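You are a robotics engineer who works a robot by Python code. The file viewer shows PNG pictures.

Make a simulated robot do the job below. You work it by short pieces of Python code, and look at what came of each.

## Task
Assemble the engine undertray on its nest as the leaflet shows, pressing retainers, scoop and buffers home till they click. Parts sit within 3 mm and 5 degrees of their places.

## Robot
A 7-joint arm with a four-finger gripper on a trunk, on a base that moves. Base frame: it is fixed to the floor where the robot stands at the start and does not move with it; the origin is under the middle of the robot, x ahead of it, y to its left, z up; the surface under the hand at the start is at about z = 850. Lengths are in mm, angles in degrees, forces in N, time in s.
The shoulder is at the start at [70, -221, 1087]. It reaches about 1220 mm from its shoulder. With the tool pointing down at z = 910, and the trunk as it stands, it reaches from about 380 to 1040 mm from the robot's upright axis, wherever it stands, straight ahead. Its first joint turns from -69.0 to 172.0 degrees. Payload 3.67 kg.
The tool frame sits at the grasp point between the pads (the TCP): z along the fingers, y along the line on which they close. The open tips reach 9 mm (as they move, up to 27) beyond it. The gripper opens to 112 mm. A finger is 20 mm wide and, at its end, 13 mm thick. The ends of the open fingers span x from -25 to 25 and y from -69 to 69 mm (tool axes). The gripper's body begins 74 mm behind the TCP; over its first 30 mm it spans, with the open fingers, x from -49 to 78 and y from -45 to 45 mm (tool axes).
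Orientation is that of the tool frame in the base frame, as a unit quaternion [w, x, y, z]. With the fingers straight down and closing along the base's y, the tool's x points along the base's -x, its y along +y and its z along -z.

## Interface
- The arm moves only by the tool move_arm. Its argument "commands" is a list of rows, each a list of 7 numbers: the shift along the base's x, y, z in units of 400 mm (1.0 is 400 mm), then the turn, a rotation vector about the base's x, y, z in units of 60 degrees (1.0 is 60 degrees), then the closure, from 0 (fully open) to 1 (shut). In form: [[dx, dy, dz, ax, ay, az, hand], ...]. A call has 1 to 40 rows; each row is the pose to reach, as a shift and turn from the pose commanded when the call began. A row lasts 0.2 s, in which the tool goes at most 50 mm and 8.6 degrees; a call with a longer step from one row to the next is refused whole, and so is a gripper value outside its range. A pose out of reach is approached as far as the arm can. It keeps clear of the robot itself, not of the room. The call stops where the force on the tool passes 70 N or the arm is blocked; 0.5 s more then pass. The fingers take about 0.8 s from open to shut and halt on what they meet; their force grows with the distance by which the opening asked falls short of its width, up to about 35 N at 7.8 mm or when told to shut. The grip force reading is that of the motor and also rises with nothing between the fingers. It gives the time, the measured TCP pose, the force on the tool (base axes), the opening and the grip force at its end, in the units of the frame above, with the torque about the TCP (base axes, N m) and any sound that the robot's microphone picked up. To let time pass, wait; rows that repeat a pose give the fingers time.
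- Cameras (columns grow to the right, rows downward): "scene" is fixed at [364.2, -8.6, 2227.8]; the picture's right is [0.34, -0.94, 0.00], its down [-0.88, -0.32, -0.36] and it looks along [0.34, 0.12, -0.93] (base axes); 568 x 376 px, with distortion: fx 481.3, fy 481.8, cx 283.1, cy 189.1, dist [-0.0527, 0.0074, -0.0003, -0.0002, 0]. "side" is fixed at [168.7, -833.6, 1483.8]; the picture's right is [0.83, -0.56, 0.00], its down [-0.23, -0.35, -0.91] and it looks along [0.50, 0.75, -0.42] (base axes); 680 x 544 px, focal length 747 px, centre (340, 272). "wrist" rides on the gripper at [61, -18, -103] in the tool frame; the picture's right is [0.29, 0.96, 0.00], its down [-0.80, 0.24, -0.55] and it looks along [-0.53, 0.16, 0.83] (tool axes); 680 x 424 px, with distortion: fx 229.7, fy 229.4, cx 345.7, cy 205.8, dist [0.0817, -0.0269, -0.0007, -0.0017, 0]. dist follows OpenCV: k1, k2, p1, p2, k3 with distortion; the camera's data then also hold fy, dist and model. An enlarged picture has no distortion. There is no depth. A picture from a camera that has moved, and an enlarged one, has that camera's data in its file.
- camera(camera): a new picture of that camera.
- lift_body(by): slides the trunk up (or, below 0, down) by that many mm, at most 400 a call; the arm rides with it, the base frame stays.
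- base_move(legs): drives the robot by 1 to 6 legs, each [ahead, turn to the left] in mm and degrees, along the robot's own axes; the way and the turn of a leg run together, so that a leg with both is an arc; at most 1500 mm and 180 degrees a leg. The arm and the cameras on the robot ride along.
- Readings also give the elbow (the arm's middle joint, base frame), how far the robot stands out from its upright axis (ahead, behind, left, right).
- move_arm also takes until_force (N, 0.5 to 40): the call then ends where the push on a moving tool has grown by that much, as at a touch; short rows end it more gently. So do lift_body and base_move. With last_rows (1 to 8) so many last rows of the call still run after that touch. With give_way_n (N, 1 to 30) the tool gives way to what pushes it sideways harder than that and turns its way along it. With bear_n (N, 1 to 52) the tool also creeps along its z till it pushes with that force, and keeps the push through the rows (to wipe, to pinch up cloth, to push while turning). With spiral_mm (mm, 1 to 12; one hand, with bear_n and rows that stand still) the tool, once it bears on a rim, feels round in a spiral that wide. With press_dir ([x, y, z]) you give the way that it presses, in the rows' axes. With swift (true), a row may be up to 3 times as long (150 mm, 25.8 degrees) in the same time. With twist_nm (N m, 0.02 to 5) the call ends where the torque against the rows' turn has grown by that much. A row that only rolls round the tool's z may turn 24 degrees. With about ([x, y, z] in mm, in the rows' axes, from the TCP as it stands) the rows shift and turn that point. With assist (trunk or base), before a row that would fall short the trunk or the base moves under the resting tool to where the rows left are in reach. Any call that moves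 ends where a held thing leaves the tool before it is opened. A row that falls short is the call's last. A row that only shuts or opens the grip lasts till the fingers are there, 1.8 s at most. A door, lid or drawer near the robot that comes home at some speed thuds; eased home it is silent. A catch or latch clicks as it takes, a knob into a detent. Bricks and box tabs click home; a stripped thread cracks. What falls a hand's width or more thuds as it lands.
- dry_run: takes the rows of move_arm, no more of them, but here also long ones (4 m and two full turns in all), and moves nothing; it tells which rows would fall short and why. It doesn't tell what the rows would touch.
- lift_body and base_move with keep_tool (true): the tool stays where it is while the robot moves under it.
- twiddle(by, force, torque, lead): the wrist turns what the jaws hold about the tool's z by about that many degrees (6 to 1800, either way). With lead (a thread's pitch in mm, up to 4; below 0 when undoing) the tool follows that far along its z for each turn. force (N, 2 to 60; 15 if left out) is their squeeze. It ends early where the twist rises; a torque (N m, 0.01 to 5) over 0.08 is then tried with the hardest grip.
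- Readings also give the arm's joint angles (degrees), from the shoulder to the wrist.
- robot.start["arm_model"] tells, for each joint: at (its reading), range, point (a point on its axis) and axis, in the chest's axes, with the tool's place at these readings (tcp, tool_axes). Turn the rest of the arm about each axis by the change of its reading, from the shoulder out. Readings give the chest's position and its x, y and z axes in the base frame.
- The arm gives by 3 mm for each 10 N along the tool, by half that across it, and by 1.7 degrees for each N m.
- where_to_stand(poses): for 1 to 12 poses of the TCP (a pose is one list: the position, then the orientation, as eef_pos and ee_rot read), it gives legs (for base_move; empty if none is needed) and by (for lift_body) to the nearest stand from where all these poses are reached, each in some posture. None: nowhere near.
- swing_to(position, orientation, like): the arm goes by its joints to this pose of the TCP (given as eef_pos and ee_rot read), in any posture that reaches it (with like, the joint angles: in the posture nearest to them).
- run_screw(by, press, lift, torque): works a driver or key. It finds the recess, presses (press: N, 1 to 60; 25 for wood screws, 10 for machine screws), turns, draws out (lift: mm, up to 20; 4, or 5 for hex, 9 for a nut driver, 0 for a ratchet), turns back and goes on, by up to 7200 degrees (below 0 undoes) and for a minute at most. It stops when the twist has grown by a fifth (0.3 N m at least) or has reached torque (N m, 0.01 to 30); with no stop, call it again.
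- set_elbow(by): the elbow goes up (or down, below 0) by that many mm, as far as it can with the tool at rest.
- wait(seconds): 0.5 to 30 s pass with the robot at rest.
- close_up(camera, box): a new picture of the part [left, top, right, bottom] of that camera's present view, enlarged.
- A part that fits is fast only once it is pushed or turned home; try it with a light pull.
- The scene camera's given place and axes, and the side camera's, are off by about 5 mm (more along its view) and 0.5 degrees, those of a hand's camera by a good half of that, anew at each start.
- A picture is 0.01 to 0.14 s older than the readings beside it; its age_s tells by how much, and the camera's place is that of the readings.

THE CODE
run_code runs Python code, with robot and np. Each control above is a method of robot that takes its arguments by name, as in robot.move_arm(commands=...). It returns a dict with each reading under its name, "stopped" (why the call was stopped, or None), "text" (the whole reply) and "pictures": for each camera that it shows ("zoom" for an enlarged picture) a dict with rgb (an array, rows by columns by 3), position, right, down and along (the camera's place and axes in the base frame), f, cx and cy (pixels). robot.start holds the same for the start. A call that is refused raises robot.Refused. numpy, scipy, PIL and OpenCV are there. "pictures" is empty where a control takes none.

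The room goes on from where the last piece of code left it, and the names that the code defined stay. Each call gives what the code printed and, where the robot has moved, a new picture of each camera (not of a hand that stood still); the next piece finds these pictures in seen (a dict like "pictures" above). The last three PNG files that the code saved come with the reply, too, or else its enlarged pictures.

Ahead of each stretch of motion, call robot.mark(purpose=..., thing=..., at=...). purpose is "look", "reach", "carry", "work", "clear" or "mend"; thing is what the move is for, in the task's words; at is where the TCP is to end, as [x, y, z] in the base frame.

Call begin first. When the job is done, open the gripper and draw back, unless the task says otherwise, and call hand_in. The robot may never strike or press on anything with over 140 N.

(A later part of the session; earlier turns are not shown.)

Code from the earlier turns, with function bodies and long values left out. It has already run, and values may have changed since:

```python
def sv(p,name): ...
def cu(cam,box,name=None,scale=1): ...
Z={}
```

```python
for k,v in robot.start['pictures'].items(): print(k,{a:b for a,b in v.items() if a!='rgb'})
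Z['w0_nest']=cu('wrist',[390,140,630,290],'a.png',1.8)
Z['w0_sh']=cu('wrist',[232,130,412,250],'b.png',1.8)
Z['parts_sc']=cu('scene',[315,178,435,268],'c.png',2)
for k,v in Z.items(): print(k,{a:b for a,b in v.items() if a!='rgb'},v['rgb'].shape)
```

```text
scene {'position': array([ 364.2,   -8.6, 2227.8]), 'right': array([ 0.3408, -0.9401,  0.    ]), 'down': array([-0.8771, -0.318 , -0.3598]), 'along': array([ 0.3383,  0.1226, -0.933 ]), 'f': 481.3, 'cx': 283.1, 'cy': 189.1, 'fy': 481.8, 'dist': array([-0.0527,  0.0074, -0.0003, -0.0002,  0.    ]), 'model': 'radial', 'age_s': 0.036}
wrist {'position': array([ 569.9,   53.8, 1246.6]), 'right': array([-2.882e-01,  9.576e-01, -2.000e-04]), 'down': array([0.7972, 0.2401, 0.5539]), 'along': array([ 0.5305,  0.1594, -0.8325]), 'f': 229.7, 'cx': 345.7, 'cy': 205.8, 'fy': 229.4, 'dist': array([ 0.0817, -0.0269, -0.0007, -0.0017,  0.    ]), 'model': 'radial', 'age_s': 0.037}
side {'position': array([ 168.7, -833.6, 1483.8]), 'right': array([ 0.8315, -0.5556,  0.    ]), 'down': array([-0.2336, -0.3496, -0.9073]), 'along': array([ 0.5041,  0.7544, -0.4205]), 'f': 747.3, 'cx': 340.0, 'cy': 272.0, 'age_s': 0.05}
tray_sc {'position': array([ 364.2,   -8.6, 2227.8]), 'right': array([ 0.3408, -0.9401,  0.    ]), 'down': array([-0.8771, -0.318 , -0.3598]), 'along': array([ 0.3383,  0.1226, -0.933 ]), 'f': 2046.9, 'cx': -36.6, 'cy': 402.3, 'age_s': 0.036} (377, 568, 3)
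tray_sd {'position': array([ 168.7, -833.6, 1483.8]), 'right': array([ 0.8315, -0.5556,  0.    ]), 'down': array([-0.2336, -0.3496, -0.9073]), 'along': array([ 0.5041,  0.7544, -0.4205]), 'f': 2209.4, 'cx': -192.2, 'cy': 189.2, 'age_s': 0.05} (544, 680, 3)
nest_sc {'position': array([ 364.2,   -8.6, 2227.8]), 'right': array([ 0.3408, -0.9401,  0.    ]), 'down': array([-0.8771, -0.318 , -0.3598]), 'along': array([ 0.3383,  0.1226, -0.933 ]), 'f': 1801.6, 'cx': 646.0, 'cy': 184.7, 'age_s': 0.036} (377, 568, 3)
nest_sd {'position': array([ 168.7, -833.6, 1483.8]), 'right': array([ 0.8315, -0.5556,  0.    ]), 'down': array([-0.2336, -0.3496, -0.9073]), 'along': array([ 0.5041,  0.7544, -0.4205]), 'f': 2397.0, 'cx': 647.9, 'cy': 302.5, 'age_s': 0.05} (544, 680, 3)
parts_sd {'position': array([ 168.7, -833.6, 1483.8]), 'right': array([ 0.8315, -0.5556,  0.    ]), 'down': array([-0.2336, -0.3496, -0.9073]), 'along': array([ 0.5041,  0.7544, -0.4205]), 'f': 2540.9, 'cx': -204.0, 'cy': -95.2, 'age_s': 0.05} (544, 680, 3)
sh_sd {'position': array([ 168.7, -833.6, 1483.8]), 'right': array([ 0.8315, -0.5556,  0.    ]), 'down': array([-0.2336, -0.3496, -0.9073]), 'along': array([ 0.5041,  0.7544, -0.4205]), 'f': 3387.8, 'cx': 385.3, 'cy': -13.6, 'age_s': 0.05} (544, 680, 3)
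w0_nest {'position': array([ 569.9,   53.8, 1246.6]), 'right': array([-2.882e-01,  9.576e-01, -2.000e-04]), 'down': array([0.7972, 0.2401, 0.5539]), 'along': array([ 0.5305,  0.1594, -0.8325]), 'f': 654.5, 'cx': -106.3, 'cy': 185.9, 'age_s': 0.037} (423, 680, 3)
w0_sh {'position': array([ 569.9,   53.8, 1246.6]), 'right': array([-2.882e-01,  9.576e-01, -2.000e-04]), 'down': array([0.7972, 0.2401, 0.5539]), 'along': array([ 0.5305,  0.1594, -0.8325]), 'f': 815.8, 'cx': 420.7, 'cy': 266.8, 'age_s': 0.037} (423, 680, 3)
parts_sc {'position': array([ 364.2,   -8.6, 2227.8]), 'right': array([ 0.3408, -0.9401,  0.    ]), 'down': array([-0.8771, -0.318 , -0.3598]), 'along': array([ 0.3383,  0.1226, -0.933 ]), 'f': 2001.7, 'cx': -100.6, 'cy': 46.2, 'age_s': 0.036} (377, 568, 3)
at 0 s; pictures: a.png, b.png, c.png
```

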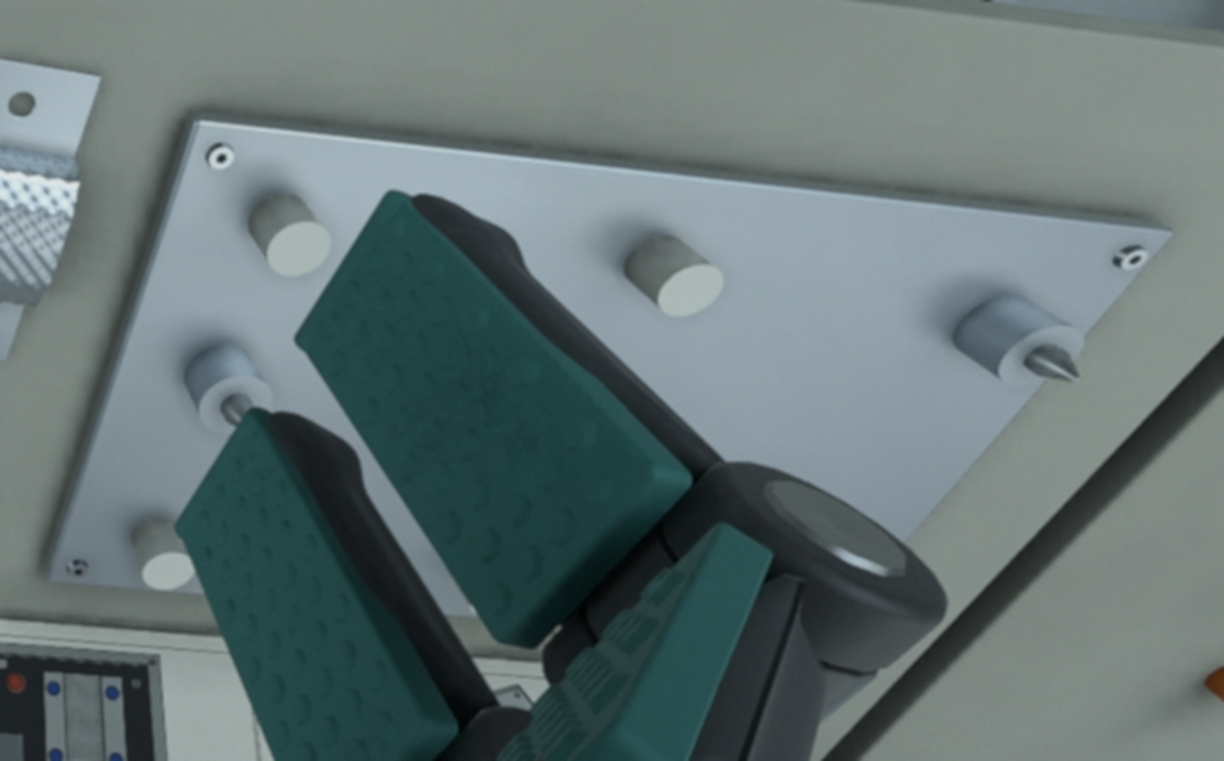

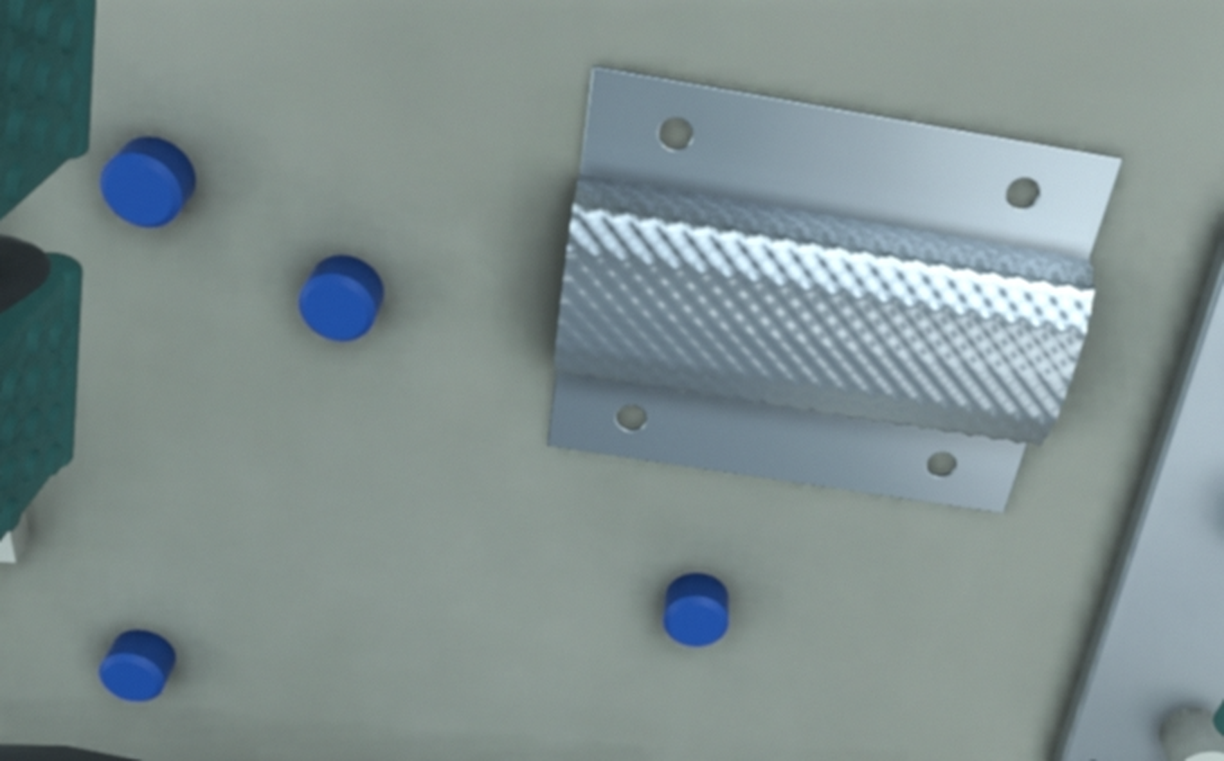

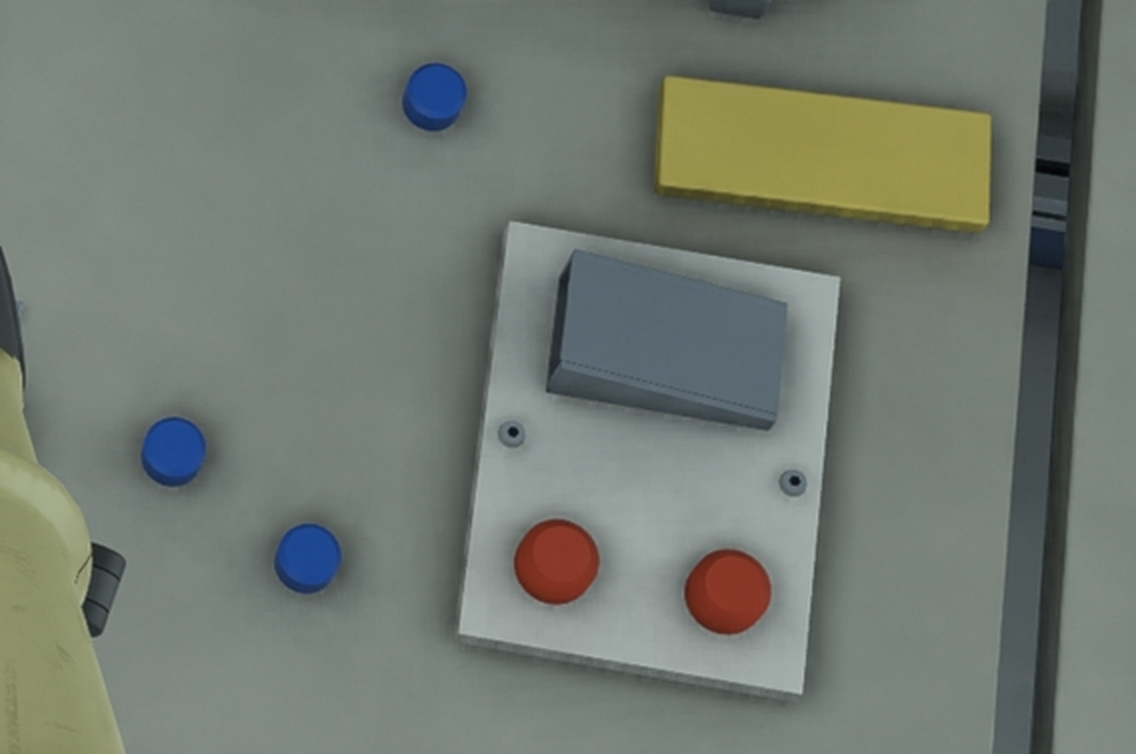

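```python
from scipy.spatial.transform import Rotation as Rot
from scipy.optimize import least_squares
np.set_printoptions(precision=2,suppress=True,linewidth=160)
CAM={}  # picture key -> camera name
for k in Z: CAM[k]='scene' if k.endswith('_sc') else 'side' if k.endswith('_sd') else 'wrist'
corr={'scene':np.zeros(6),'side':np.zeros(6),'wrist':np.zeros(6)}
def camRT(k,c=None):
    z=Z[k]; c=(corr if c is None else c)[CAM[k]]
    if 'R' not in z:
        R=np.stack([z['right'],z['down'],z['along']],1); u,_,vt=np.linalg.svd(R); z['R']=u@vt
    R=z['R']
    return R@Rot.from_rotvec(np.radians(c[3:])).as_matrix(), z['position']+R@c[:3]
def proj(k,P,c=None):
    R,t=camRT(k,c); q=(np.asarray(P,float)-t)@R; z=Z[k]
    return np.stack([z['f']*q[...,0]/q[...,2]+z['cx'],z['f']*q[...,1]/q[...,2]+z['cy']],-1)
def ray(k,uv,s=1):
    R,t=camRT(k); z=Z[k]; uv=np.asarray(uv,float)/s
    d=R@np.array([(uv[0]-z['cx'])/z['f'],(uv[1]-z['cy'])/z['f'],1]); return t,d/np.linalg.norm(d)
def onz(k,uv,h,s=1):
    t,d=ray(k,uv,s); return t+d*(h-t[2])/d[2]
def tri(*obs):
    A=np.zeros((3,3));b=np.zeros(3)
    for k,uv,s in obs:
        t,d=ray(k,uv,s); M=np.eye(3)-np.outer(d,d);A+=M;b+=M@t
    return np.linalg.solve(A,b)
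OBS=[]
def ob(k,s,**pts):
    for n,uv in pts.items(): OBS.append((k,n,np.array(uv,float)/s))
ob('nest_sc',2,sFL=(225,75),sFR=(1053,214),sNL=(78,531),sNR=(948,685),pFL=(263,126),pFM=(615,174),pFR=(968,233),pNM=(515,538),pNR=(882,602),pinL=(152,432),pinR=(918,421))
ob('nest_sd',1.8,sNL=(69,400),sNR=(664,726),sFR=(1144,538),pFL=(514,254),pFM=(764,358),pFR=(1036,479),pNM=(396,480),pNR=(661,619),pinL=(188,312),pinR=(830,515))
ob('w0_nest',1.8,sNR=(221,158),sNL=(1133,259),sFR=(77,569),pNR=(299,248),pNM=(691,290),pFR=(168,569),pinL=(1078,378))
ob('sh_sd',1.8,r1=(949,239),r2=(994,601),r3=(1083,762),hNL=(167,403),hNR=(457,588),hFL=(511,272),hFR=(807,442),cNL=(45,384),cNR=(477,663),cFR=(938,467),cFL=(495,215))
ob('w0_sh',1.8,r1=(696,622),r2=(338,308),r3=(141,190),r4=(131,678),hNL=(1023,192),hNR=(676,133),hFL=(941,464),hFR=(631,417),cNL=(1121,159),cNR=(593,68),cFR=(549,444),cFL=(1003,513))
ob('parts_sc',2,r2=(174,445),r3=(309,553),r4=(436,91),kL=(513,432),kR=(794,481),kNL=(459,633),kNR=(802,693),kFR=(840,277),
   fFL=(666,76),fFR=(990,114),fNL=(659,184),fNR=(988,222),scNL=(561,362),scFL=(575,251),scFR=(787,303),scNR=(775,417),b1=(558,553),b2=(731,583))
ob('parts_sd',1.8,r4=(442,207),kL=(270,437),kR=(602,605),kNL=(39,548),kNR=(440,767),kFR=(827,507),
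   fFL=(745,305),fFR=(1164,477),fNL=(655,367),fNR=(1082,543),scNL=(355,337),scFL=(466,274),scFR=(721,459),scNR=(614,528),b1=(216,493),b2=(417,598))
ob('tray_sc',2,tR=(957,463),tb1=(666,527),tb2=(842,556),ta=(709,291),tb=(783,303),tc=(859,315),tsFL=(293,197),tsFR=(541,237),tsNL=(253,432),tsNR=(508,474),
   twNL=(124,519),twNR=(955,655),twFL=(210,57),twFR=(1002,181),tcNR=(996,694),tcNL=(68,542),tpFL=(358,188),tpFR=(486,208),tpNL=(308,483),tpNR=(442,504))
ob('tray_sd',1.8,tR=(964,620),tb1=(609,554),tb2=(782,624),ta=(789,465),tb=(861,493),tc=(936,520),tsFL=(421,289),tsFR=(638,369),tsNL=(249,368),tsNR=(469,456),
   twNL=(77,349),twNR=(827,657),twFL=(414,201),twFR=(1149,457),tcNR=(875,746),tcNL=(25,390),tpFL=(492,321),tpFR=(605,362),tpNL=(277,423),tpNR=(391,468))
PT={}
def BA(verbose=True,extra=None):
    names=sorted({n for k,n,_ in OBS if sum(1 for o in OBS if o[1]==n)>=2})
    P0=np.array([tri(*[(k,uv,1) for k,m,uv in OBS if m==n]) for n in names]); idx={n:i for i,n in enumerate(names)}
    by={}
    for k,n,uv in OBS:
        if n in idx: by.setdefault(k,[]).append((idx[n],uv))
    cams=['scene','side','wrist']
    sig={'scene':np.array([4,4,7,.4,.4,.4]),'side':np.array([4,4,7,.4,.4,.4]),'wrist':np.array([2,2,3,.25,.25,.25])}
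    def f(x):
        c={m:x[6*i:6*i+6] for i,m in enumerate(cams)};P=x[18:].reshape(-1,3);r=[]
        for k,l in by.items():
            r.append(((proj(k,P[[i for i,_ in l]],c)-np.array([u for _,u in l]))/0.7).ravel())
        for m in cams: r.append(c[m]/sig[m])
        if extra: r.append(extra({n:P[i] for n,i in idx.items()}))
        return np.concatenate(r)
    x0=np.concatenate([corr[m] for m in cams]+[P0.ravel()])
    s=least_squares(f,x0,loss='soft_l1',f_scale=2)
    for i,m in enumerate(cams): corr[m]=s.x[6*i:6*i+6]
    sd=np.sqrt(np.diag(np.linalg.inv(s.jac.T@s.jac)))
    P=s.x[18:].reshape(-1,3)
    for n in names: PT[n]=P[idx[n]]
    for i,m in enumerate(cams): print(m,corr[m],sd[6*i:6*i+6])
    if verbose:
        for n in names:
            print(n,PT[n],sd[18+3*idx[n]:21+3*idx[n]].round(1),[round(float(np.linalg.norm(proj(k,PT[n])-uv)),1) for k,m,uv in OBS if m==n])
def level(P):
    r=[]
    for g in (['pFL','pFM','pFR','pNM','pNR'],['r1','r2','r3','r4'],['hNL','hNR','hFL','hFR','cNL','cNR','cFL','cFR'],['tR','tb1','tb2','ta','tb','tc'],['sNL','sNR','sFR']):
        z=np.array([P[n][2] for n in g]); r+=list((z-z.mean())/0.3)
    return np.array(r)
BA(extra=level)
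```

```text
scene [ 2.94 -1.74  0.36  0.31  0.22 -0.3 ] [3.28 3.47 5.01 0.17 0.15 0.16]
side [-2.77  0.58 -0.51 -0.09 -0.   -0.27] [2.98 2.68 4.9  0.08 0.15 0.1 ]
wrist [ 0.22  0.03  0.08 -0.14  0.19  0.09] [1.86 1.82 2.64 0.17 0.13 0.15]
b1 [ 796.02 -141.79  878.87] [2.9 2.3 3.4] [0.3, 0.2]
b2 [ 806.32 -200.92  878.94] [3.  2.4 3.4] [0.2, 0.1]
cFL [810.45 212.06 852.94] [3.1 2.6 3.5] [0.5, 0.6]
cFR [827.06  63.91 852.86] [3.1 2.3 3.5] [0.5, 0.4]
cNL [687.97 197.88 852.85] [2.7 2.4 3.5] [0.5, 0.3]
cNR [705.15  49.82 852.98] [2.7 2.2 3.5] [0.4, 0.6]
fFL [ 988.46 -130.4   862.14] [3.7 2.6 3.6] [0.2, 0.1]
fFR [1014.93 -245.79  861.93] [3.9 2.8 3.6] [0.2, 0.1]
fNL [ 946.7  -139.33  861.83] [3.5 2.5 3.6] [0.1, 0.0]
fNR [ 973.39 -255.19  863.  ] [3.7 2.8 3.6] [0.0, 0.0]
hFL [798.4  185.99 853.09] [3.1 2.5 3.5] [0.3, 0.5]
hFR [809.68  86.74 853.15] [3.  2.3 3.5] [0.4, 0.6]
hNL [705.21 175.38 853.08] [2.8 2.4 3.5] [0.3, 0.2]
hNR [716.61  76.15 853.11] [2.7 2.2 3.5] [0.2, 0.2]
kFR [ 934.22 -210.01  862.61] [3.5 2.6 3.5] [0.5, 0.3]
kL [ 836.65 -115.66  866.48] [3.1 2.3 3.5] [0.0, 0.0]
kNL [ 761.35 -118.82  863.13] [2.8 2.3 3.5] [0.0, 0.0]
kNR [ 782.15 -236.56  863.37] [2.9 2.5 3.5] [0.3, 0.1]
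kR [ 853.85 -213.88  866.48] [3.2 2.5 3.5] [0.4, 0.2]
pFL [818.83 597.41 883.42] [3.7 4.1 3.5] [0.3, 0.2]
pFM [848.94 453.04 883.43] [3.5 3.5 3.5] [0.1, 0.1]
pFR [874.27 307.79 883.41] [3.4 3.  3.5] [0.2, 0.3, 0.7]
pNM [691.69 425.99 883.48] [3.  3.3 3.5] [0.3, 0.3, 0.4]
pNR [716.99 280.69 883.44] [2.9 2.7 3.5] [0.4, 0.1, 0.4]
pinL [677.96 572.88 898.64] [3.2 4.  3.5] [0.9, 0.3, 0.7]
pinR [786.5  292.9  897.77] [3.1 2.9 3.4] [1.0, 0.8]
r1 [873.83 125.53 866.14] [3.3 2.5 3.5] [0.4, 0.6]
r2 [790.83  -4.59 866.12] [2.9 2.2 3.5] [0.4, 0.5, 0.2]
r3 [770.01 -61.31 866.15] [2.8 2.2 3.4] [0.6, 0.5, 0.5]
r4 [952.13 -52.86 866.15] [3.5 2.4 3.5] [0.2, 0.7, 0.3]
sFR [901.69 282.2  864.29] [3.6 2.9 3.6] [0.5, 0.1, 0.6]
sNL [638.75 596.48 864.3 ] [3.2 4.1 3.6] [0.1, 0.6, 0.5]
sNR [699.76 247.4  864.38] [2.8 2.6 3.5] [0.6, 0.1, 0.4]
scFL [ 899.38 -115.64  893.02] [3.3 2.4 3.4] [0.7, 0.5]
scFR [ 913.37 -193.12  874.68] [3.4 2.5 3.5] [0.2, 0.1]
scNL [ 857.34 -121.79  891.78] [3.1 2.4 3.4] [1.3, 0.8]
scNR [ 870.78 -200.    874.13] [3.2 2.5 3.5] [0.7, 0.4]
tR [1125.47 -144.19  873.71] [4.3 2.8 3.6] [0.1, 0.2]
ta [1162.76  -38.62  873.74] [4.5 2.8 3.6] [0.1, 0.0]
tb [1167.39  -66.07  873.68] [4.6 2.9 3.6] [0.2, 0.3]
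tb1 [1063.54  -51.02  873.75] [4.  2.7 3.6] [0.1, 0.1]
tb2 [1074.65 -114.57  873.76] [4.1 2.7 3.6] [0.2, 0.2]
tc [1172.28  -93.78  873.8 ] [4.6 2.9 3.6] [0.3, 0.3]
tcNL [982.45 152.19 872.73] [3.8 2.7 3.6] [0.1, 0.1]
tcNR [1041.03 -181.19  873.39] [3.9 2.7 3.6] [0.0, 0.0]
tpFL [1157.09   98.05  876.73] [4.6 2.9 3.6] [0.2, 0.2]
tpFR [1165.69   50.13  876.81] [4.6 2.9 3.6] [0.1, 0.1]
tpNL [1033.65   77.11  876.76] [3.9 2.7 3.6] [0.2, 0.1]
tpNR [1041.82   28.64  877.6 ] [4.  2.6 3.6] [0.3, 0.2]
tsFL [1139.99  118.76  885.87] [4.5 2.9 3.6] [0.2, 0.2]
tsFR [1156.1    26.63  885.75] [4.5 2.8 3.6] [0.4, 0.3]
tsNL [1041.77  101.82  885.95] [4.  2.7 3.5] [0.1, 0.1]
tsNR [1057.93    9.32  885.75] [4.  2.6 3.5] [0.2, 0.2]
twFL [1180.9   166.3   894.72] [4.7 3.1 3.6] [0.2, 0.2]
twFR [1232.6  -127.71  895.07] [4.9 3.  3.6] [0.1, 0.1]
twNL [988.84 133.4  894.36] [3.8 2.7 3.5] [0.9, 0.8]
twNR [1039.59 -160.73  894.74] [3.9 2.7 3.5] [0.6, 0.5]
at 0 s; pictures: none, as the robot has not moved
```

```python
def shot(key,cam,box,name=None,scale=1.8):
    Z[key]=cu(cam,box,name,scale); CAM[key]=cam; Z[key]['tcp']=np.array(ST['eef_pos']); Z[key]['q']=np.array(ST['ee_rot']); return Z[key]
ST=robot.start
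print(repr(ST['eef_pos']),repr(ST['ee_rot']))
shot('g0_sd','side',[195,110,325,214],'a.png')
shot('w0_fl','wrist',[120,90,300,250],'b.png')
shot('w0_fr','wrist',[400,165,580,325],'c.png')
```

```text
[631.7, 71.4, 1142.9] [0.001, 0.0, 1.0, 0.001]
at 0 s; pictures: a.png, b.png, c.png
```

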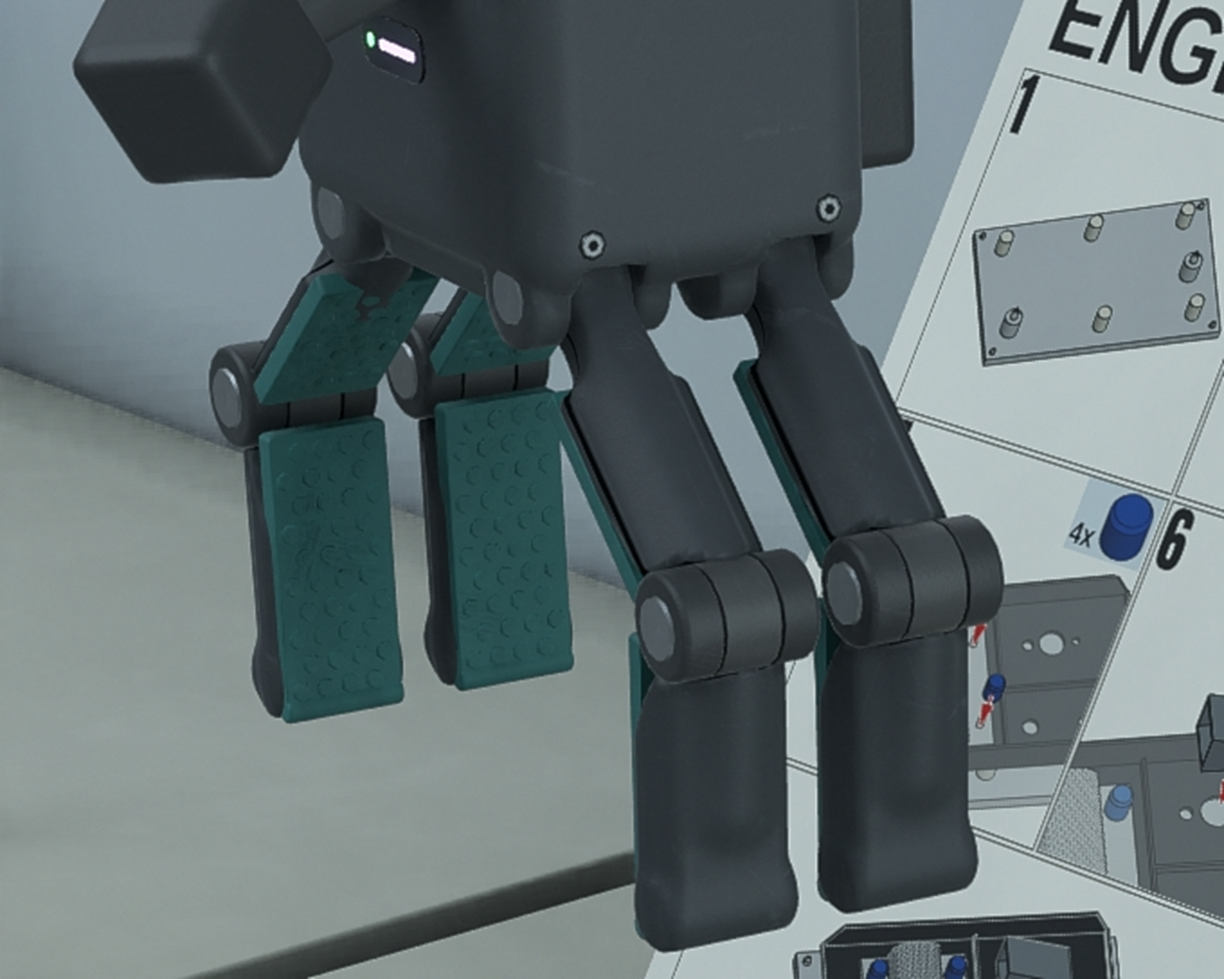

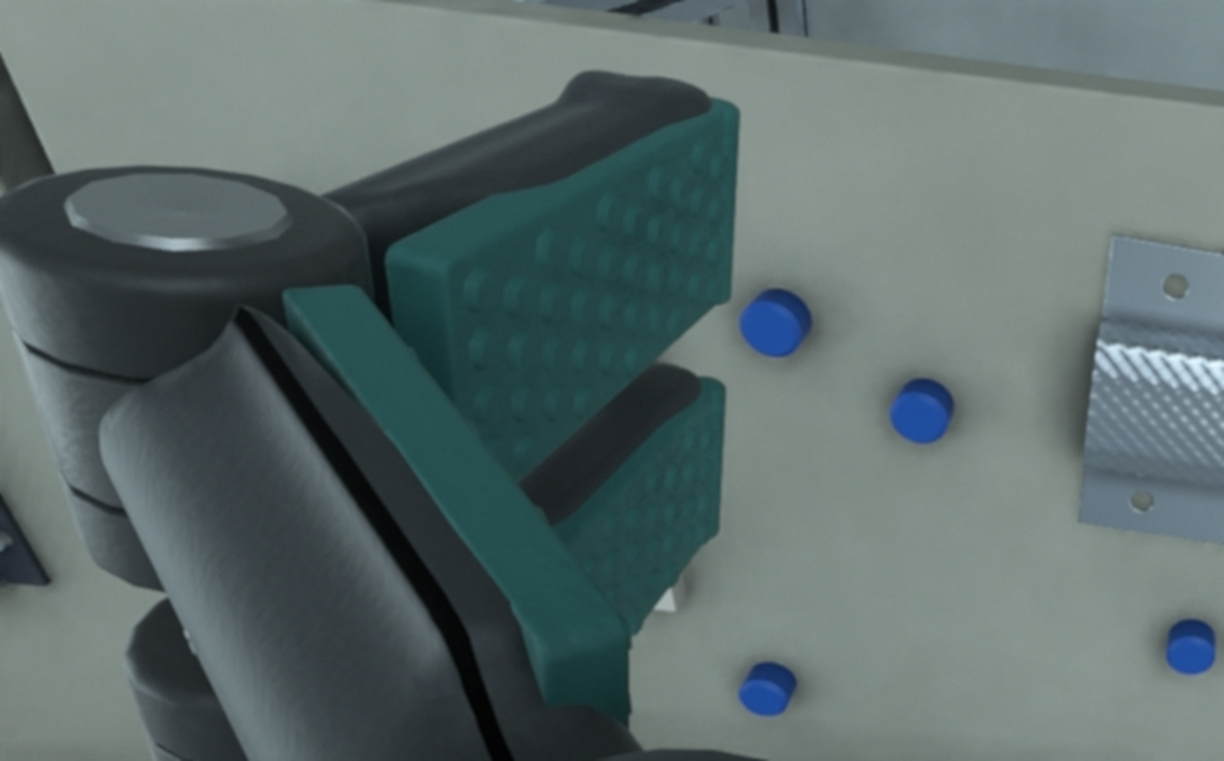

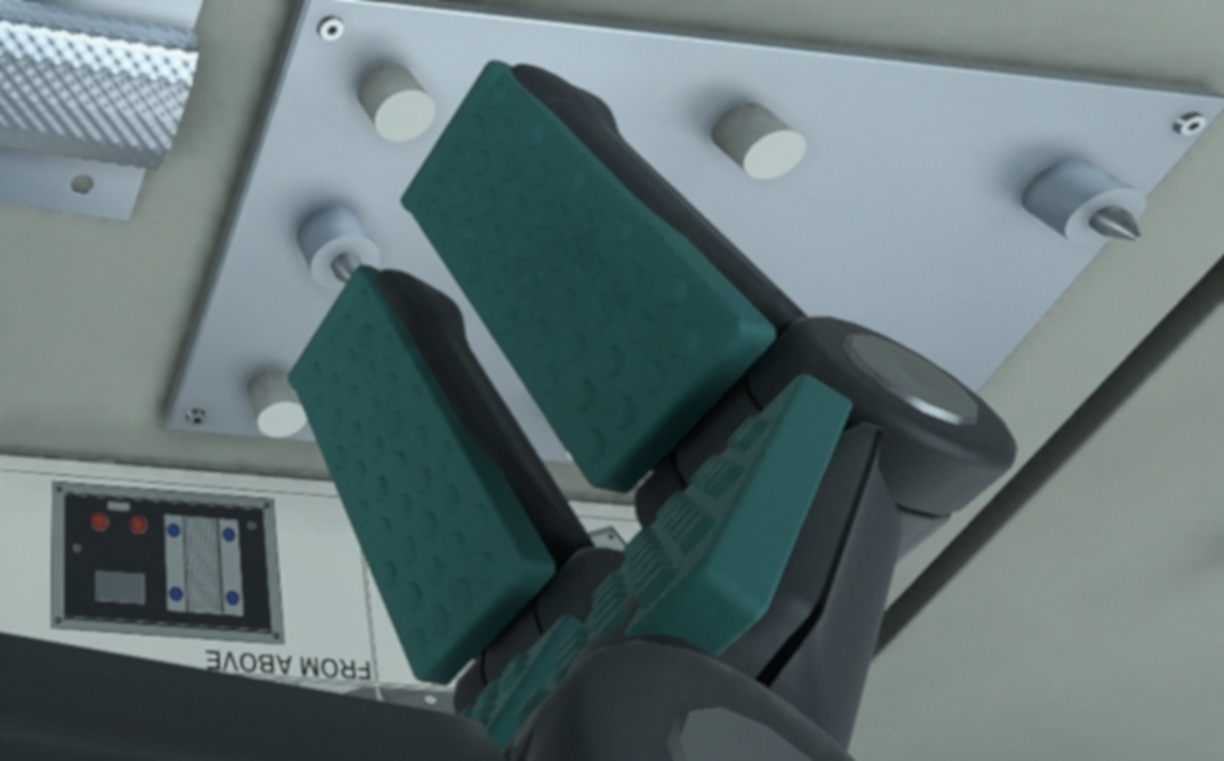

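```python
def Rq(q): return Rot.from_quat([q[1],q[2],q[3],q[0]]).as_matrix()
PADS=[('w0_fl',1,'o',-1,(739,106)),('w0_fl',1,'i',-1,(730,301)),('w0_fl',-1,'i',-1,(724,382)),('w0_fl',-1,'o',-1,(718,535)),
('w0_fr',1,'o',1,(489,62)),('w0_fr',1,'i',1,(401,201)),('w0_fr',-1,'i',1,(358,267)),('w0_fr',-1,'o',1,(288,379)),
('g0_sd',1,'o',1,(289,722)),('g0_sd',1,'i',1,(404,701)),('g0_sd',-1,'i',1,(463,690)),('g0_sd',-1,'o',1,(574,667))]
gp=np.array([24.5,5.5,56,9.])
def BA(verbose=True,extra=level,only=None):
    global gp
    names=sorted({n for k,n,_ in OBS if sum(1 for o in OBS if o[1]==n)>=2})
    P0=np.array([tri(*[(k,uv,1) for k,m,uv in OBS if m==n]) for n in names]); idx={n:i for i,n in enumerate(names)}
    by={}
    for k,n,uv in OBS:
        if n in idx: by.setdefault(k,[]).append((idx[n],uv))
    cams=['scene','side','wrist']
    sig={'scene':np.array([4,4,7,.4,.4,.4]),'side':np.array([4,4,7,.4,.4,.4]),'wrist':np.array([2,2,3,.25,.25,.25])}
    def padres(c,g):
        return np.array([proj(k,Z[k]['tcp']+Rq(Z[k]['q'])@np.array([sx*(g[0] if w=='o' else g[1]),sy*g[2],g[3]]),c)-np.array(uv)/1.8 for k,sx,w,sy,uv in PADS])
    def f(x):
        c={m:x[6*i:6*i+6] for i,m in enumerate(cams)};g=x[18:22];P=x[22:].reshape(-1,3);r=[]
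        for k,l in by.items():
            r.append(((proj(k,P[[i for i,_ in l]],c)-np.array([u for _,u in l]))/Z[k].get('sig',0.7)).ravel())
        for m in cams: r.append(c[m]/sig[m])
        r.append(padres(c,g).ravel()/1.5); r.append([((g[0]+g[1])/2-15)/.4,(g[2]-56)/.3,(g[3]-8.7)/.5])
        if extra: r.append(extra({n:P[i] for n,i in idx.items()}))
        return np.concatenate(r)
    x0=np.concatenate([corr[m] for m in cams]+[gp,P0.ravel()])
    s=least_squares(f,x0,loss='soft_l1',f_scale=2)
    for i,m in enumerate(cams): corr[m]=s.x[6*i:6*i+6]
    gp=s.x[18:22]
    sd=np.sqrt(np.diag(np.linalg.inv(s.jac.T@s.jac)))
    P=s.x[22:].reshape(-1,3)
    for n in names: PT[n]=P[idx[n]]
    for i,m in enumerate(cams): print(m,corr[m],sd[6*i:6*i+6])
    print('gp',gp,np.abs(padres(corr,gp)).max())
    if verbose:
        for n in names:
            if only is None or any(n.startswith(o) for o in only):
                print(n,PT[n],sd[22+3*idx[n]:25+3*idx[n]].round(1),[round(float(np.linalg.norm(proj(k,PT[n])-uv)),1) for k,m,uv in OBS if m==n])
BA(only=['p','t','r','h'])
zf=PT['tR'][2]
PT['tL']=onz('tray_sc',(140,472),zf,2)
zp=PT['pNM'][2]
shL=onz('nest_sc',(162,447),zp,2); shR=onz('nest_sc',(921,437),zp,2)
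def ang(a,b): d=b-a; return np.degrees(np.arctan2(d[1],d[0]))
print('tL',PT['tL'],np.linalg.norm(PT['tL']-PT['tR']),ang(PT['tR'],PT['tL']))
print(shL,shR,np.linalg.norm(shL-shR),ang(shR,shL),np.linalg.norm(PT['pinL']-PT['pinR']),ang(PT['pinR'],PT['pinL']))
print(ang(PT['twNR'],PT['twNL']),ang(PT['twFR'],PT['twFL']),ang(PT['sNR'],PT['sNL']))
```

```text
scene [ 2.58 -0.86  3.89  0.34  0.28 -0.22] [3.14 3.32 4.72 0.14 0.13 0.1 ]
side [-4.19  0.34  1.78 -0.11  0.09 -0.23] [2.08 1.57 4.61 0.08 0.1  0.08]
wrist [-1.09 -0.67  1.54 -0.22  0.22  0.18] [0.28 0.4  0.75 0.11 0.1  0.09]
gp [24.95  5.04 56.29  8.62] 1.8059033502094621
hFL [798.66 184.73 853.44] [1.2 1.  1.6] [0.4, 0.5]
hFR [809.78  85.79 853.48] [1.2 0.7 1.6] [0.4, 0.5]
hNL [705.7  174.25 853.45] [0.8 0.9 1.6] [0.3, 0.2]
hNR [716.95  75.38 853.45] [0.9 0.6 1.6] [0.3, 0.3]
pFL [819.76 595.1  883.57] [1.6 2.8 1.6] [0.3, 0.3]
pFM [849.58 451.1  883.59] [1.6 2.1 1.6] [0.1, 0.1]
pFR [874.64 306.21 883.57] [1.6 1.5 1.6] [0.2, 0.3, 0.7]
pNM [692.67 424.31 883.63] [1.  1.9 1.6] [0.3, 0.2, 0.3]
pNR [717.67 279.32 883.62] [0.9 1.3 1.6] [0.2, 0.0, 0.2]
pinL [679.16 570.83 898.83] [1.1 2.6 1.7] [0.9, 0.4, 0.7]
pinR [787.03 291.49 897.92] [1.3 1.5 1.6] [1.0, 0.8]
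r1 [873.91 124.45 866.32] [1.5 0.9 1.6] [0.5, 0.7]
r2 [790.92  -5.14 866.3 ] [1.2 0.7 1.6] [0.5, 0.7, 0.1]
r3 [770.09 -61.62 866.31] [1.1 0.7 1.6] [0.6, 0.6, 0.4]
r4 [951.79 -53.5  866.27] [1.9 0.9 1.6] [0.1, 0.6, 0.5]
tR [1124.65 -145.    873.88] [2.8 1.4 1.8] [0.1, 0.2]
ta [1162.01  -39.75  873.9 ] [2.9 1.3 1.8] [0.1, 0.0]
tb [1166.59  -67.14  873.84] [2.9 1.3 1.8] [0.2, 0.3]
tb1 [1062.98  -51.95  873.91] [2.4 1.1 1.8] [0.1, 0.1]
tb2 [1073.97 -115.37  873.93] [2.5 1.2 1.8] [0.3, 0.2]
tc [1171.43  -94.79  873.97] [3.  1.3 1.8] [0.3, 0.3]
tcNL [982.35 150.87 872.9 ] [2.1 1.2 1.8] [0.1, 0.0]
tcNR [1040.32 -181.77  873.59] [2.4 1.4 1.8] [0.0, 0.0]
tpFL [1156.57   96.6   876.84] [2.9 1.3 1.9] [0.2, 0.2]
tpFR [1165.08   48.79  876.93] [2.9 1.3 1.9] [0.1, 0.1]
tpNL [1033.33   75.91  876.92] [2.3 1.1 1.8] [0.2, 0.1]
tpNR [1041.41   27.55  877.76] [2.3 1.1 1.8] [0.3, 0.2]
tsFL [1139.53  117.3   885.96] [2.8 1.3 1.8] [0.3, 0.2]
tsFR [1155.46   25.36  885.86] [2.9 1.2 1.8] [0.4, 0.3]
tsNL [1041.47  100.55  886.09] [2.3 1.1 1.7] [0.2, 0.1]
tsNR [1057.46    8.24  885.9 ] [2.4 1.1 1.7] [0.2, 0.2]
twFL [1180.43  164.66  894.77] [3.  1.4 1.8] [0.2, 0.2]
twFR [1231.59 -128.74  895.17] [3.3 1.5 1.8] [0.1, 0.1]
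twNL [988.69 132.12 894.49] [2.1 1.1 1.7] [0.9, 0.8]
twNR [1038.89 -161.36  894.89] [2.4 1.3 1.7] [0.6, 0.4]
tL [1017.71  135.33  873.88] 300.0323795628406 110.88076011460608
[679.13 570.91 883.63] [786.46 290.79 883.63] 299.97656030106884 110.96465743633983 299.43863832777157 111.11498049195743
99.70769064059328 99.89059096903725 99.82712483675012
at 0 s; pictures: none, as the robot has not moved
```

```python
TH=9.83
U=np.array([np.cos(np.radians(TH)),np.sin(np.radians(TH)),0]); V=np.array([-U[1],U[0],0]); W=np.array([0,0,1.])
B=np.stack([U,V,W],1)
def onplane(k,uv,s,p0,n):
    t,d=ray(k,uv,s); return t+d*((p0-t)@n)/(d@n)
tcp=np.array(ST['eef_pos']);Rt=Rq(ST['ee_rot'])
for nm,uv,x in [('kn+',(228,397),26),('kn-',(655,626),26),('b+',(330,211),30),('b-',(507,297),30)]:
    for xx in (x-2,x,x+2): print(nm,(onplane('g0_sd',uv,1.8,tcp+Rt[:,0]*xx,Rt[:,0])-tcp)@Rt)
tc0=np.mean([PT[n] for n in ['twFL','twFR','twNL','twNR']],0); tc0[2]=zf
for n in PT:
    if n[0]=='t': print(n,(PT[n]-tc0)@B)
print('rib',(tri(('tray_sc',(908,451),2),('tray_sd',(914,588),1.8))-tc0)@B,(tri(('tray_sc',(601,399),2),('tray_sd',(615,469),1.8))-tc0)@B)
# shield profile on its right end plane
a=PT['cNL']-PT['cNR'];a/=np.linalg.norm(a); b=np.cross(a,W); sc=np.mean([PT[n] for n in ['hNL','hNR','hFL','hFR']],0); Bs=np.stack([b,a,W],1)
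for n in ['hNL','hNR','hFL','hFR','cNL','cNR','cFL','cFR']: print(n,(PT[n]-sc)@Bs)
for uv in [(598,611),(603,580),(612,548),(640,522),(690,493),(740,472),(770,461),(815,464),(824,490),(828,514)]:
    print(uv,(onplane('sh_sd',uv,1.8,PT['cNR'],a)-sc)@Bs)
R0=np.diag([-1.,1,-1])
def Ryaw(y): return Rot.from_euler('z',y,degrees=True).as_matrix()@R0
g=tc0+B@np.array([-97.5,0,30])
d=(g-tcp)/400
print(robot.dry_run(commands=[[d[0],d[1],d[2]+.15,0,0,(TH-90)/60,.7],[d[0],d[1],d[2],0,0,(TH-90)/60,.7]])['text'])
```

```text
kn+ [ 24.    72.7  -39.09]
kn+ [ 26.    68.28 -40.46]
kn+ [ 28.    63.87 -41.84]
kn- [ 24.   -64.42 -39.36]
kn- [ 26.   -68.21 -40.73]
kn- [ 28.   -72.01 -42.11]
b+ [ 28.    23.93 -79.36]
b+ [ 30.    19.7  -80.57]
b+ [ 32.    15.46 -81.77]
b- [ 28.   -31.8  -79.28]
b- [ 30.   -35.78 -80.48]
b- [ 32.   -39.76 -81.69]
tR [ -10.51 -147.04    0.  ]
ta [ 44.27 -49.71   0.02]
tb [ 44.11 -77.48  -0.04]
tb1 [-55.39 -44.83   0.04]
tb2 [ -55.38 -109.19    0.05]
tc [  44.16 -105.55    0.09]
tcNL [-100.2   168.79   -0.98]
tcNR [ -99.88 -168.87   -0.28]
tpFL [62.19 85.57  2.97]
tpFR [62.42 37.01  3.06]
tpNL [-62.77  86.22   3.04]
tpNR [-63.06  37.19   3.89]
tsFL [ 48.94 108.87  12.09]
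tsFR [48.94 15.57 11.99]
tsNL [-50.55 109.11  12.21]
tsNR [-50.55  15.43  12.02]
twFL [ 97.32 148.56  20.89]
twFR [  97.64 -149.27   21.3 ]
twNL [-97.16 149.23  20.61]
twNR [ -97.8  -148.51   21.02]
tL [-68.02 147.43   0.  ]
rib [ -10.58 -128.44    3.91] [ -9.7  -15.23   4.21]
hNL [-46.68  49.87  -0.01]
hNR [-46.8  -49.64   0.  ]
hFL [46.87 49.67 -0.01]
hFR [ 46.61 -49.89   0.02]
cNL [-61.17  74.12  -0.23]
cNR [-61.17 -74.37  -0.13]
cFL [61.81 74.1  -0.17]
cFR [ 61.23 -74.49  -0.28]
(598, 611) [-30.54 -74.37  -0.15]
(603, 580) [-29.23 -74.37   6.51]
(612, 548) [-26.88 -74.37  12.99]
(640, 522) [-19.62 -74.37  16.26]
(690, 493) [ -6.55 -74.37  18.1 ]
(740, 472) [  6.69 -74.37  18.11]
(770, 461) [ 14.72 -74.37  17.74]
(815, 464) [ 26.96 -74.37  12.6 ]
(824, 490) [ 29.54 -74.37   5.56]
(828, 514) [ 30.74 -74.37  -0.55]
every row is in reach
at 0 s; pictures: scene, wrist, side
```

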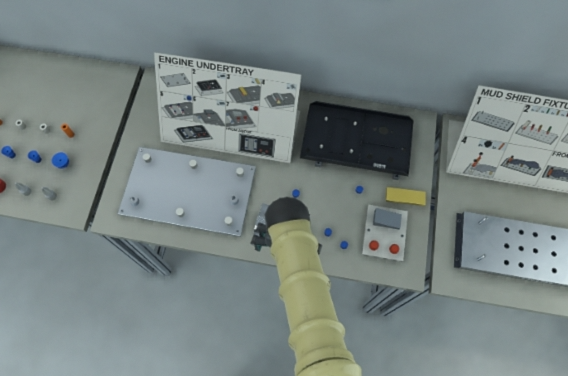

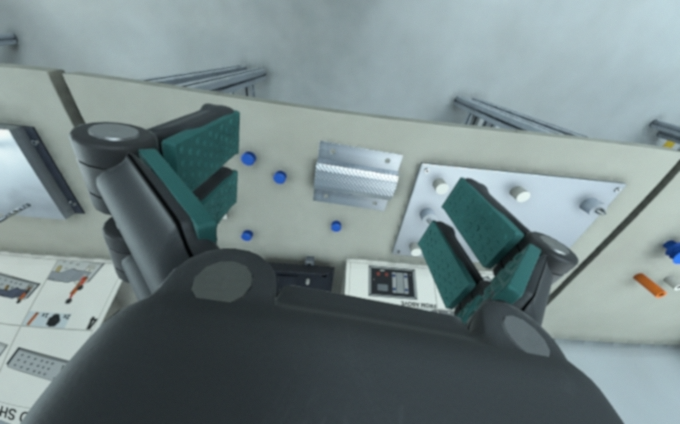

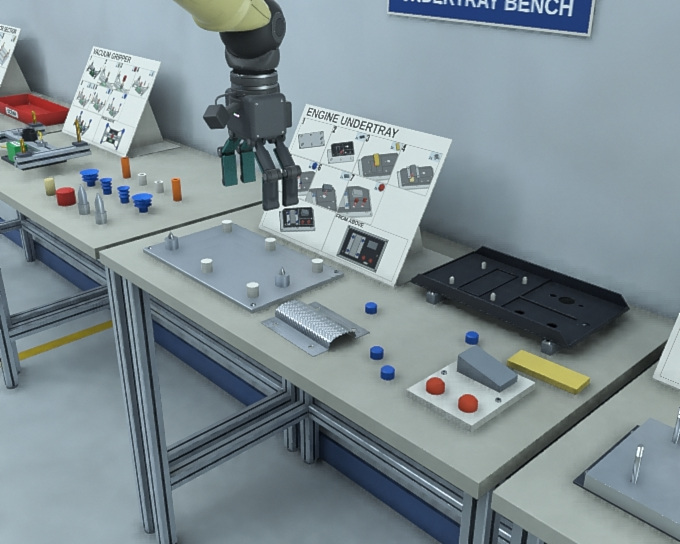

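```python
from scipy.spatial.transform import Slerp
from scipy.ndimage import gaussian_filter1d
def tipz(o): return 9+np.sqrt(57.5**2-(o/2+12.25-27)**2)-40.06
def clo(o): return float(np.clip(1-o/112,0,1))
CMD={'p':np.array(ST['eef_pos']),'R':R0.copy(),'g':0.0}
def show(r):
    Rm=Rq(r['ee_rot']); yaw=np.degrees(np.arctan2(-Rm[1,0],-Rm[0,0]))
    print('t',r['clock'],'pos',r['eef_pos'],'yaw %.2f'%yaw,'zaxis',np.degrees(Rm[:2,2]),'F',r['ft_force'],'T',r['wrist_torque'],'open',r['opening'],'gf',r['grasp_force'],'stop',r['stopped'])
    std=('clock','eef_pos','ee_rot','ft_force','wrist_torque','opening','grasp_force','elbow','trunk travel','robot x','stands out','chest')
    for l in r['text'].splitlines():
        if not l.startswith(std): print('  ',l)
def send(poses,**kw):
    global ST
    rows=[list((p-CMD['p'])/400)+list(np.degrees(Rot.from_matrix(R@CMD['R'].T).as_rotvec())/60)+[float(g)] for p,R,g in poses]
    r=robot.move_arm(commands=[[float(x) for x in w] for w in rows],**kw); ST=r
    p,R,g=poses[-1]
    CMD.update(p=np.array(p,float),R=R,g=g)
    if r['stopped'] or 'bear_n' in kw: CMD['p']=np.array(r['eef_pos'])
    show(r); return r
def plan(pts,R=None,g=None,vmax=45,acc=14,rnd=25,rspan=(0,1),gspan=(0,1),vend=5,v0=5):
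    pts=np.array([CMD['p']]+[np.array(p,float) for p in pts]); R=CMD['R'] if R is None else R; g=CMD['g'] if g is None else g
    dense=[pts[0]]
    for i in range(1,len(pts)-1):
        a,b,c=pts[i-1:i+2]; rr=rnd[i-1] if np.ndim(rnd) else rnd
        la,lc=np.linalg.norm(b-a),np.linalg.norm(c-b)
        pa=b+(a-b)/la*min(rr,la*(.7 if i==1 else .5)); pc=b+(c-b)/lc*min(rr,lc*(.7 if i==len(pts)-2 else .5))
        dense+=[(1-t)**2*pa+2*t*(1-t)*b+t*t*pc for t in np.linspace(0,1,15)]
    dense=np.array(dense+[pts[-1]]); s=np.r_[0,np.cumsum(np.linalg.norm(np.diff(dense,axis=0),axis=1))]; L=max(s[-1],1e-6)
    rv=Rot.from_matrix(R@CMD['R'].T).as_rotvec(); A=np.degrees(np.linalg.norm(rv))
    ss=np.linspace(0,L,600)
    def ramp(x,sp):
        t=np.clip((x/L-sp[0])/(sp[1]-sp[0]),0,1); return 0.6*t+0.4*t*t*(3-2*t)
    dr=np.gradient(ramp(ss,rspan),ss)*A
    v=np.minimum.reduce([np.full(600,float(vmax)),np.sqrt(v0**2+2*acc*ss),np.sqrt(vend**2+2*acc*(L-ss)),8.2/np.maximum(dr,1e-9)])
    T=np.r_[0,np.cumsum(np.diff(ss)/(0.5*(v[1:]+v[:-1])))]; n=max(1,int(np.ceil(T[-1])))
    out=[]
    for t in np.linspace(0,T[-1],n+1)[1:]:
        x=np.interp(t,T,ss); p=np.array([np.interp(x,s,dense[:,j]) for j in range(3)])
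        out.append((p,Rot.from_rotvec(rv*ramp(x,rspan)).as_matrix()@CMD['R'],CMD['g']+(g-CMD['g'])*ramp(x,gspan)))
    return out
print('leaflet corner',(onz('sh_sd',(1137,95),852,1.8)-tc0)@B,(onz('nest_sd',(697,290),852,1.8)-tc0)@B)
print('rib near end',(onz('tray_sc',(574,585),zf+4,2)-tc0)@B,(onz('tray_sc',(630,157),zf+4,2)-tc0)@B)
gT=tc0+B@np.array([-98,-14.5,0]); gT[2]=zf+2.5+26.4
pre=gT+[0,0,42]
robot.mark(purpose='reach',thing='undertray',at=list(gT))
ps=plan([pre+[-15,0,60],pre],R=Ryaw(TH-90),g=clo(30),rnd=60,rspan=(0,.9),gspan=(0,.7)); print(len(ps))
r=send(ps)
```

```text
leaflet corner [-106.32  201.48  -21.88] [-108.01  620.62  -21.88]
rib near end [-86.5  -14.16   4.  ] [ 93.5  -13.65   4.  ]
14
t 3.3 pos [1014.4, -28.6, 944.0] yaw -79.86 zaxis [ 0.09 -0.07] F [0.1, -0.2, -0.1] T [0.01, -0.01, 0.02] open 30.1 gf 0.0 stop None
   joint angles: [113.9, -12.8, -1.8, 39.1, 7.1, -74.5, 89.1]
   joints allow a turn about the tool's z of: [90.0, -280.0]
at 3 s; pictures: scene, wrist, side
```

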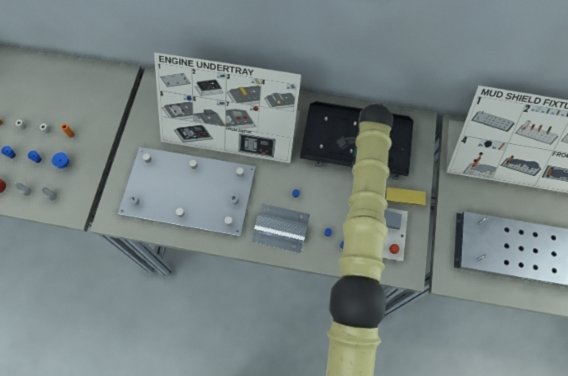

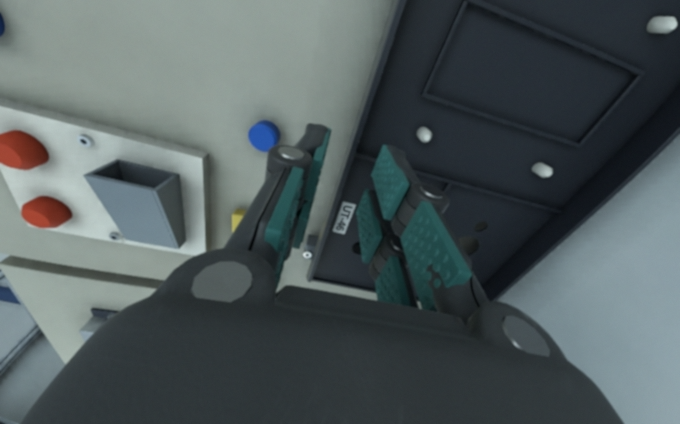

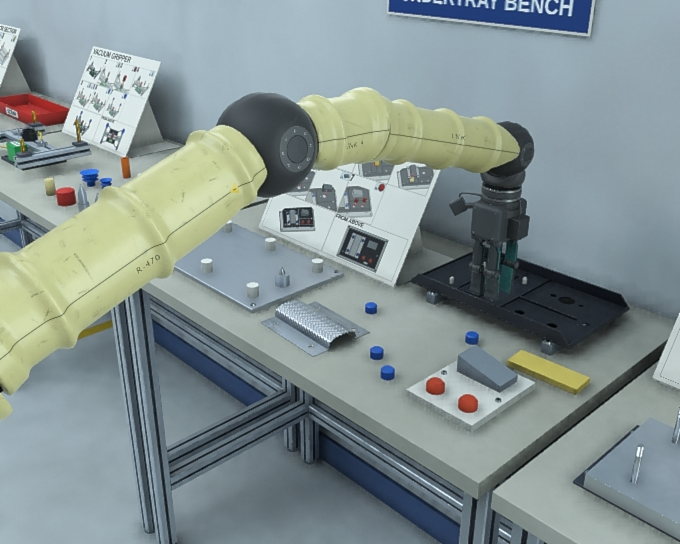

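```python
print(CMD['p'])
shot('w1_a','wrist',[400,0,680,200],'a.png')
shot('w1_b','wrist',[235,105,455,245],'b.png')
shot('w1_c','wrist',[0,105,240,265],'c.png')
shot('sh_sc','scene',[245,185,340,255])
```

```text
[1015.81  -29.35  944.78]
at 3 s; pictures: a.png, b.png, c.png
```

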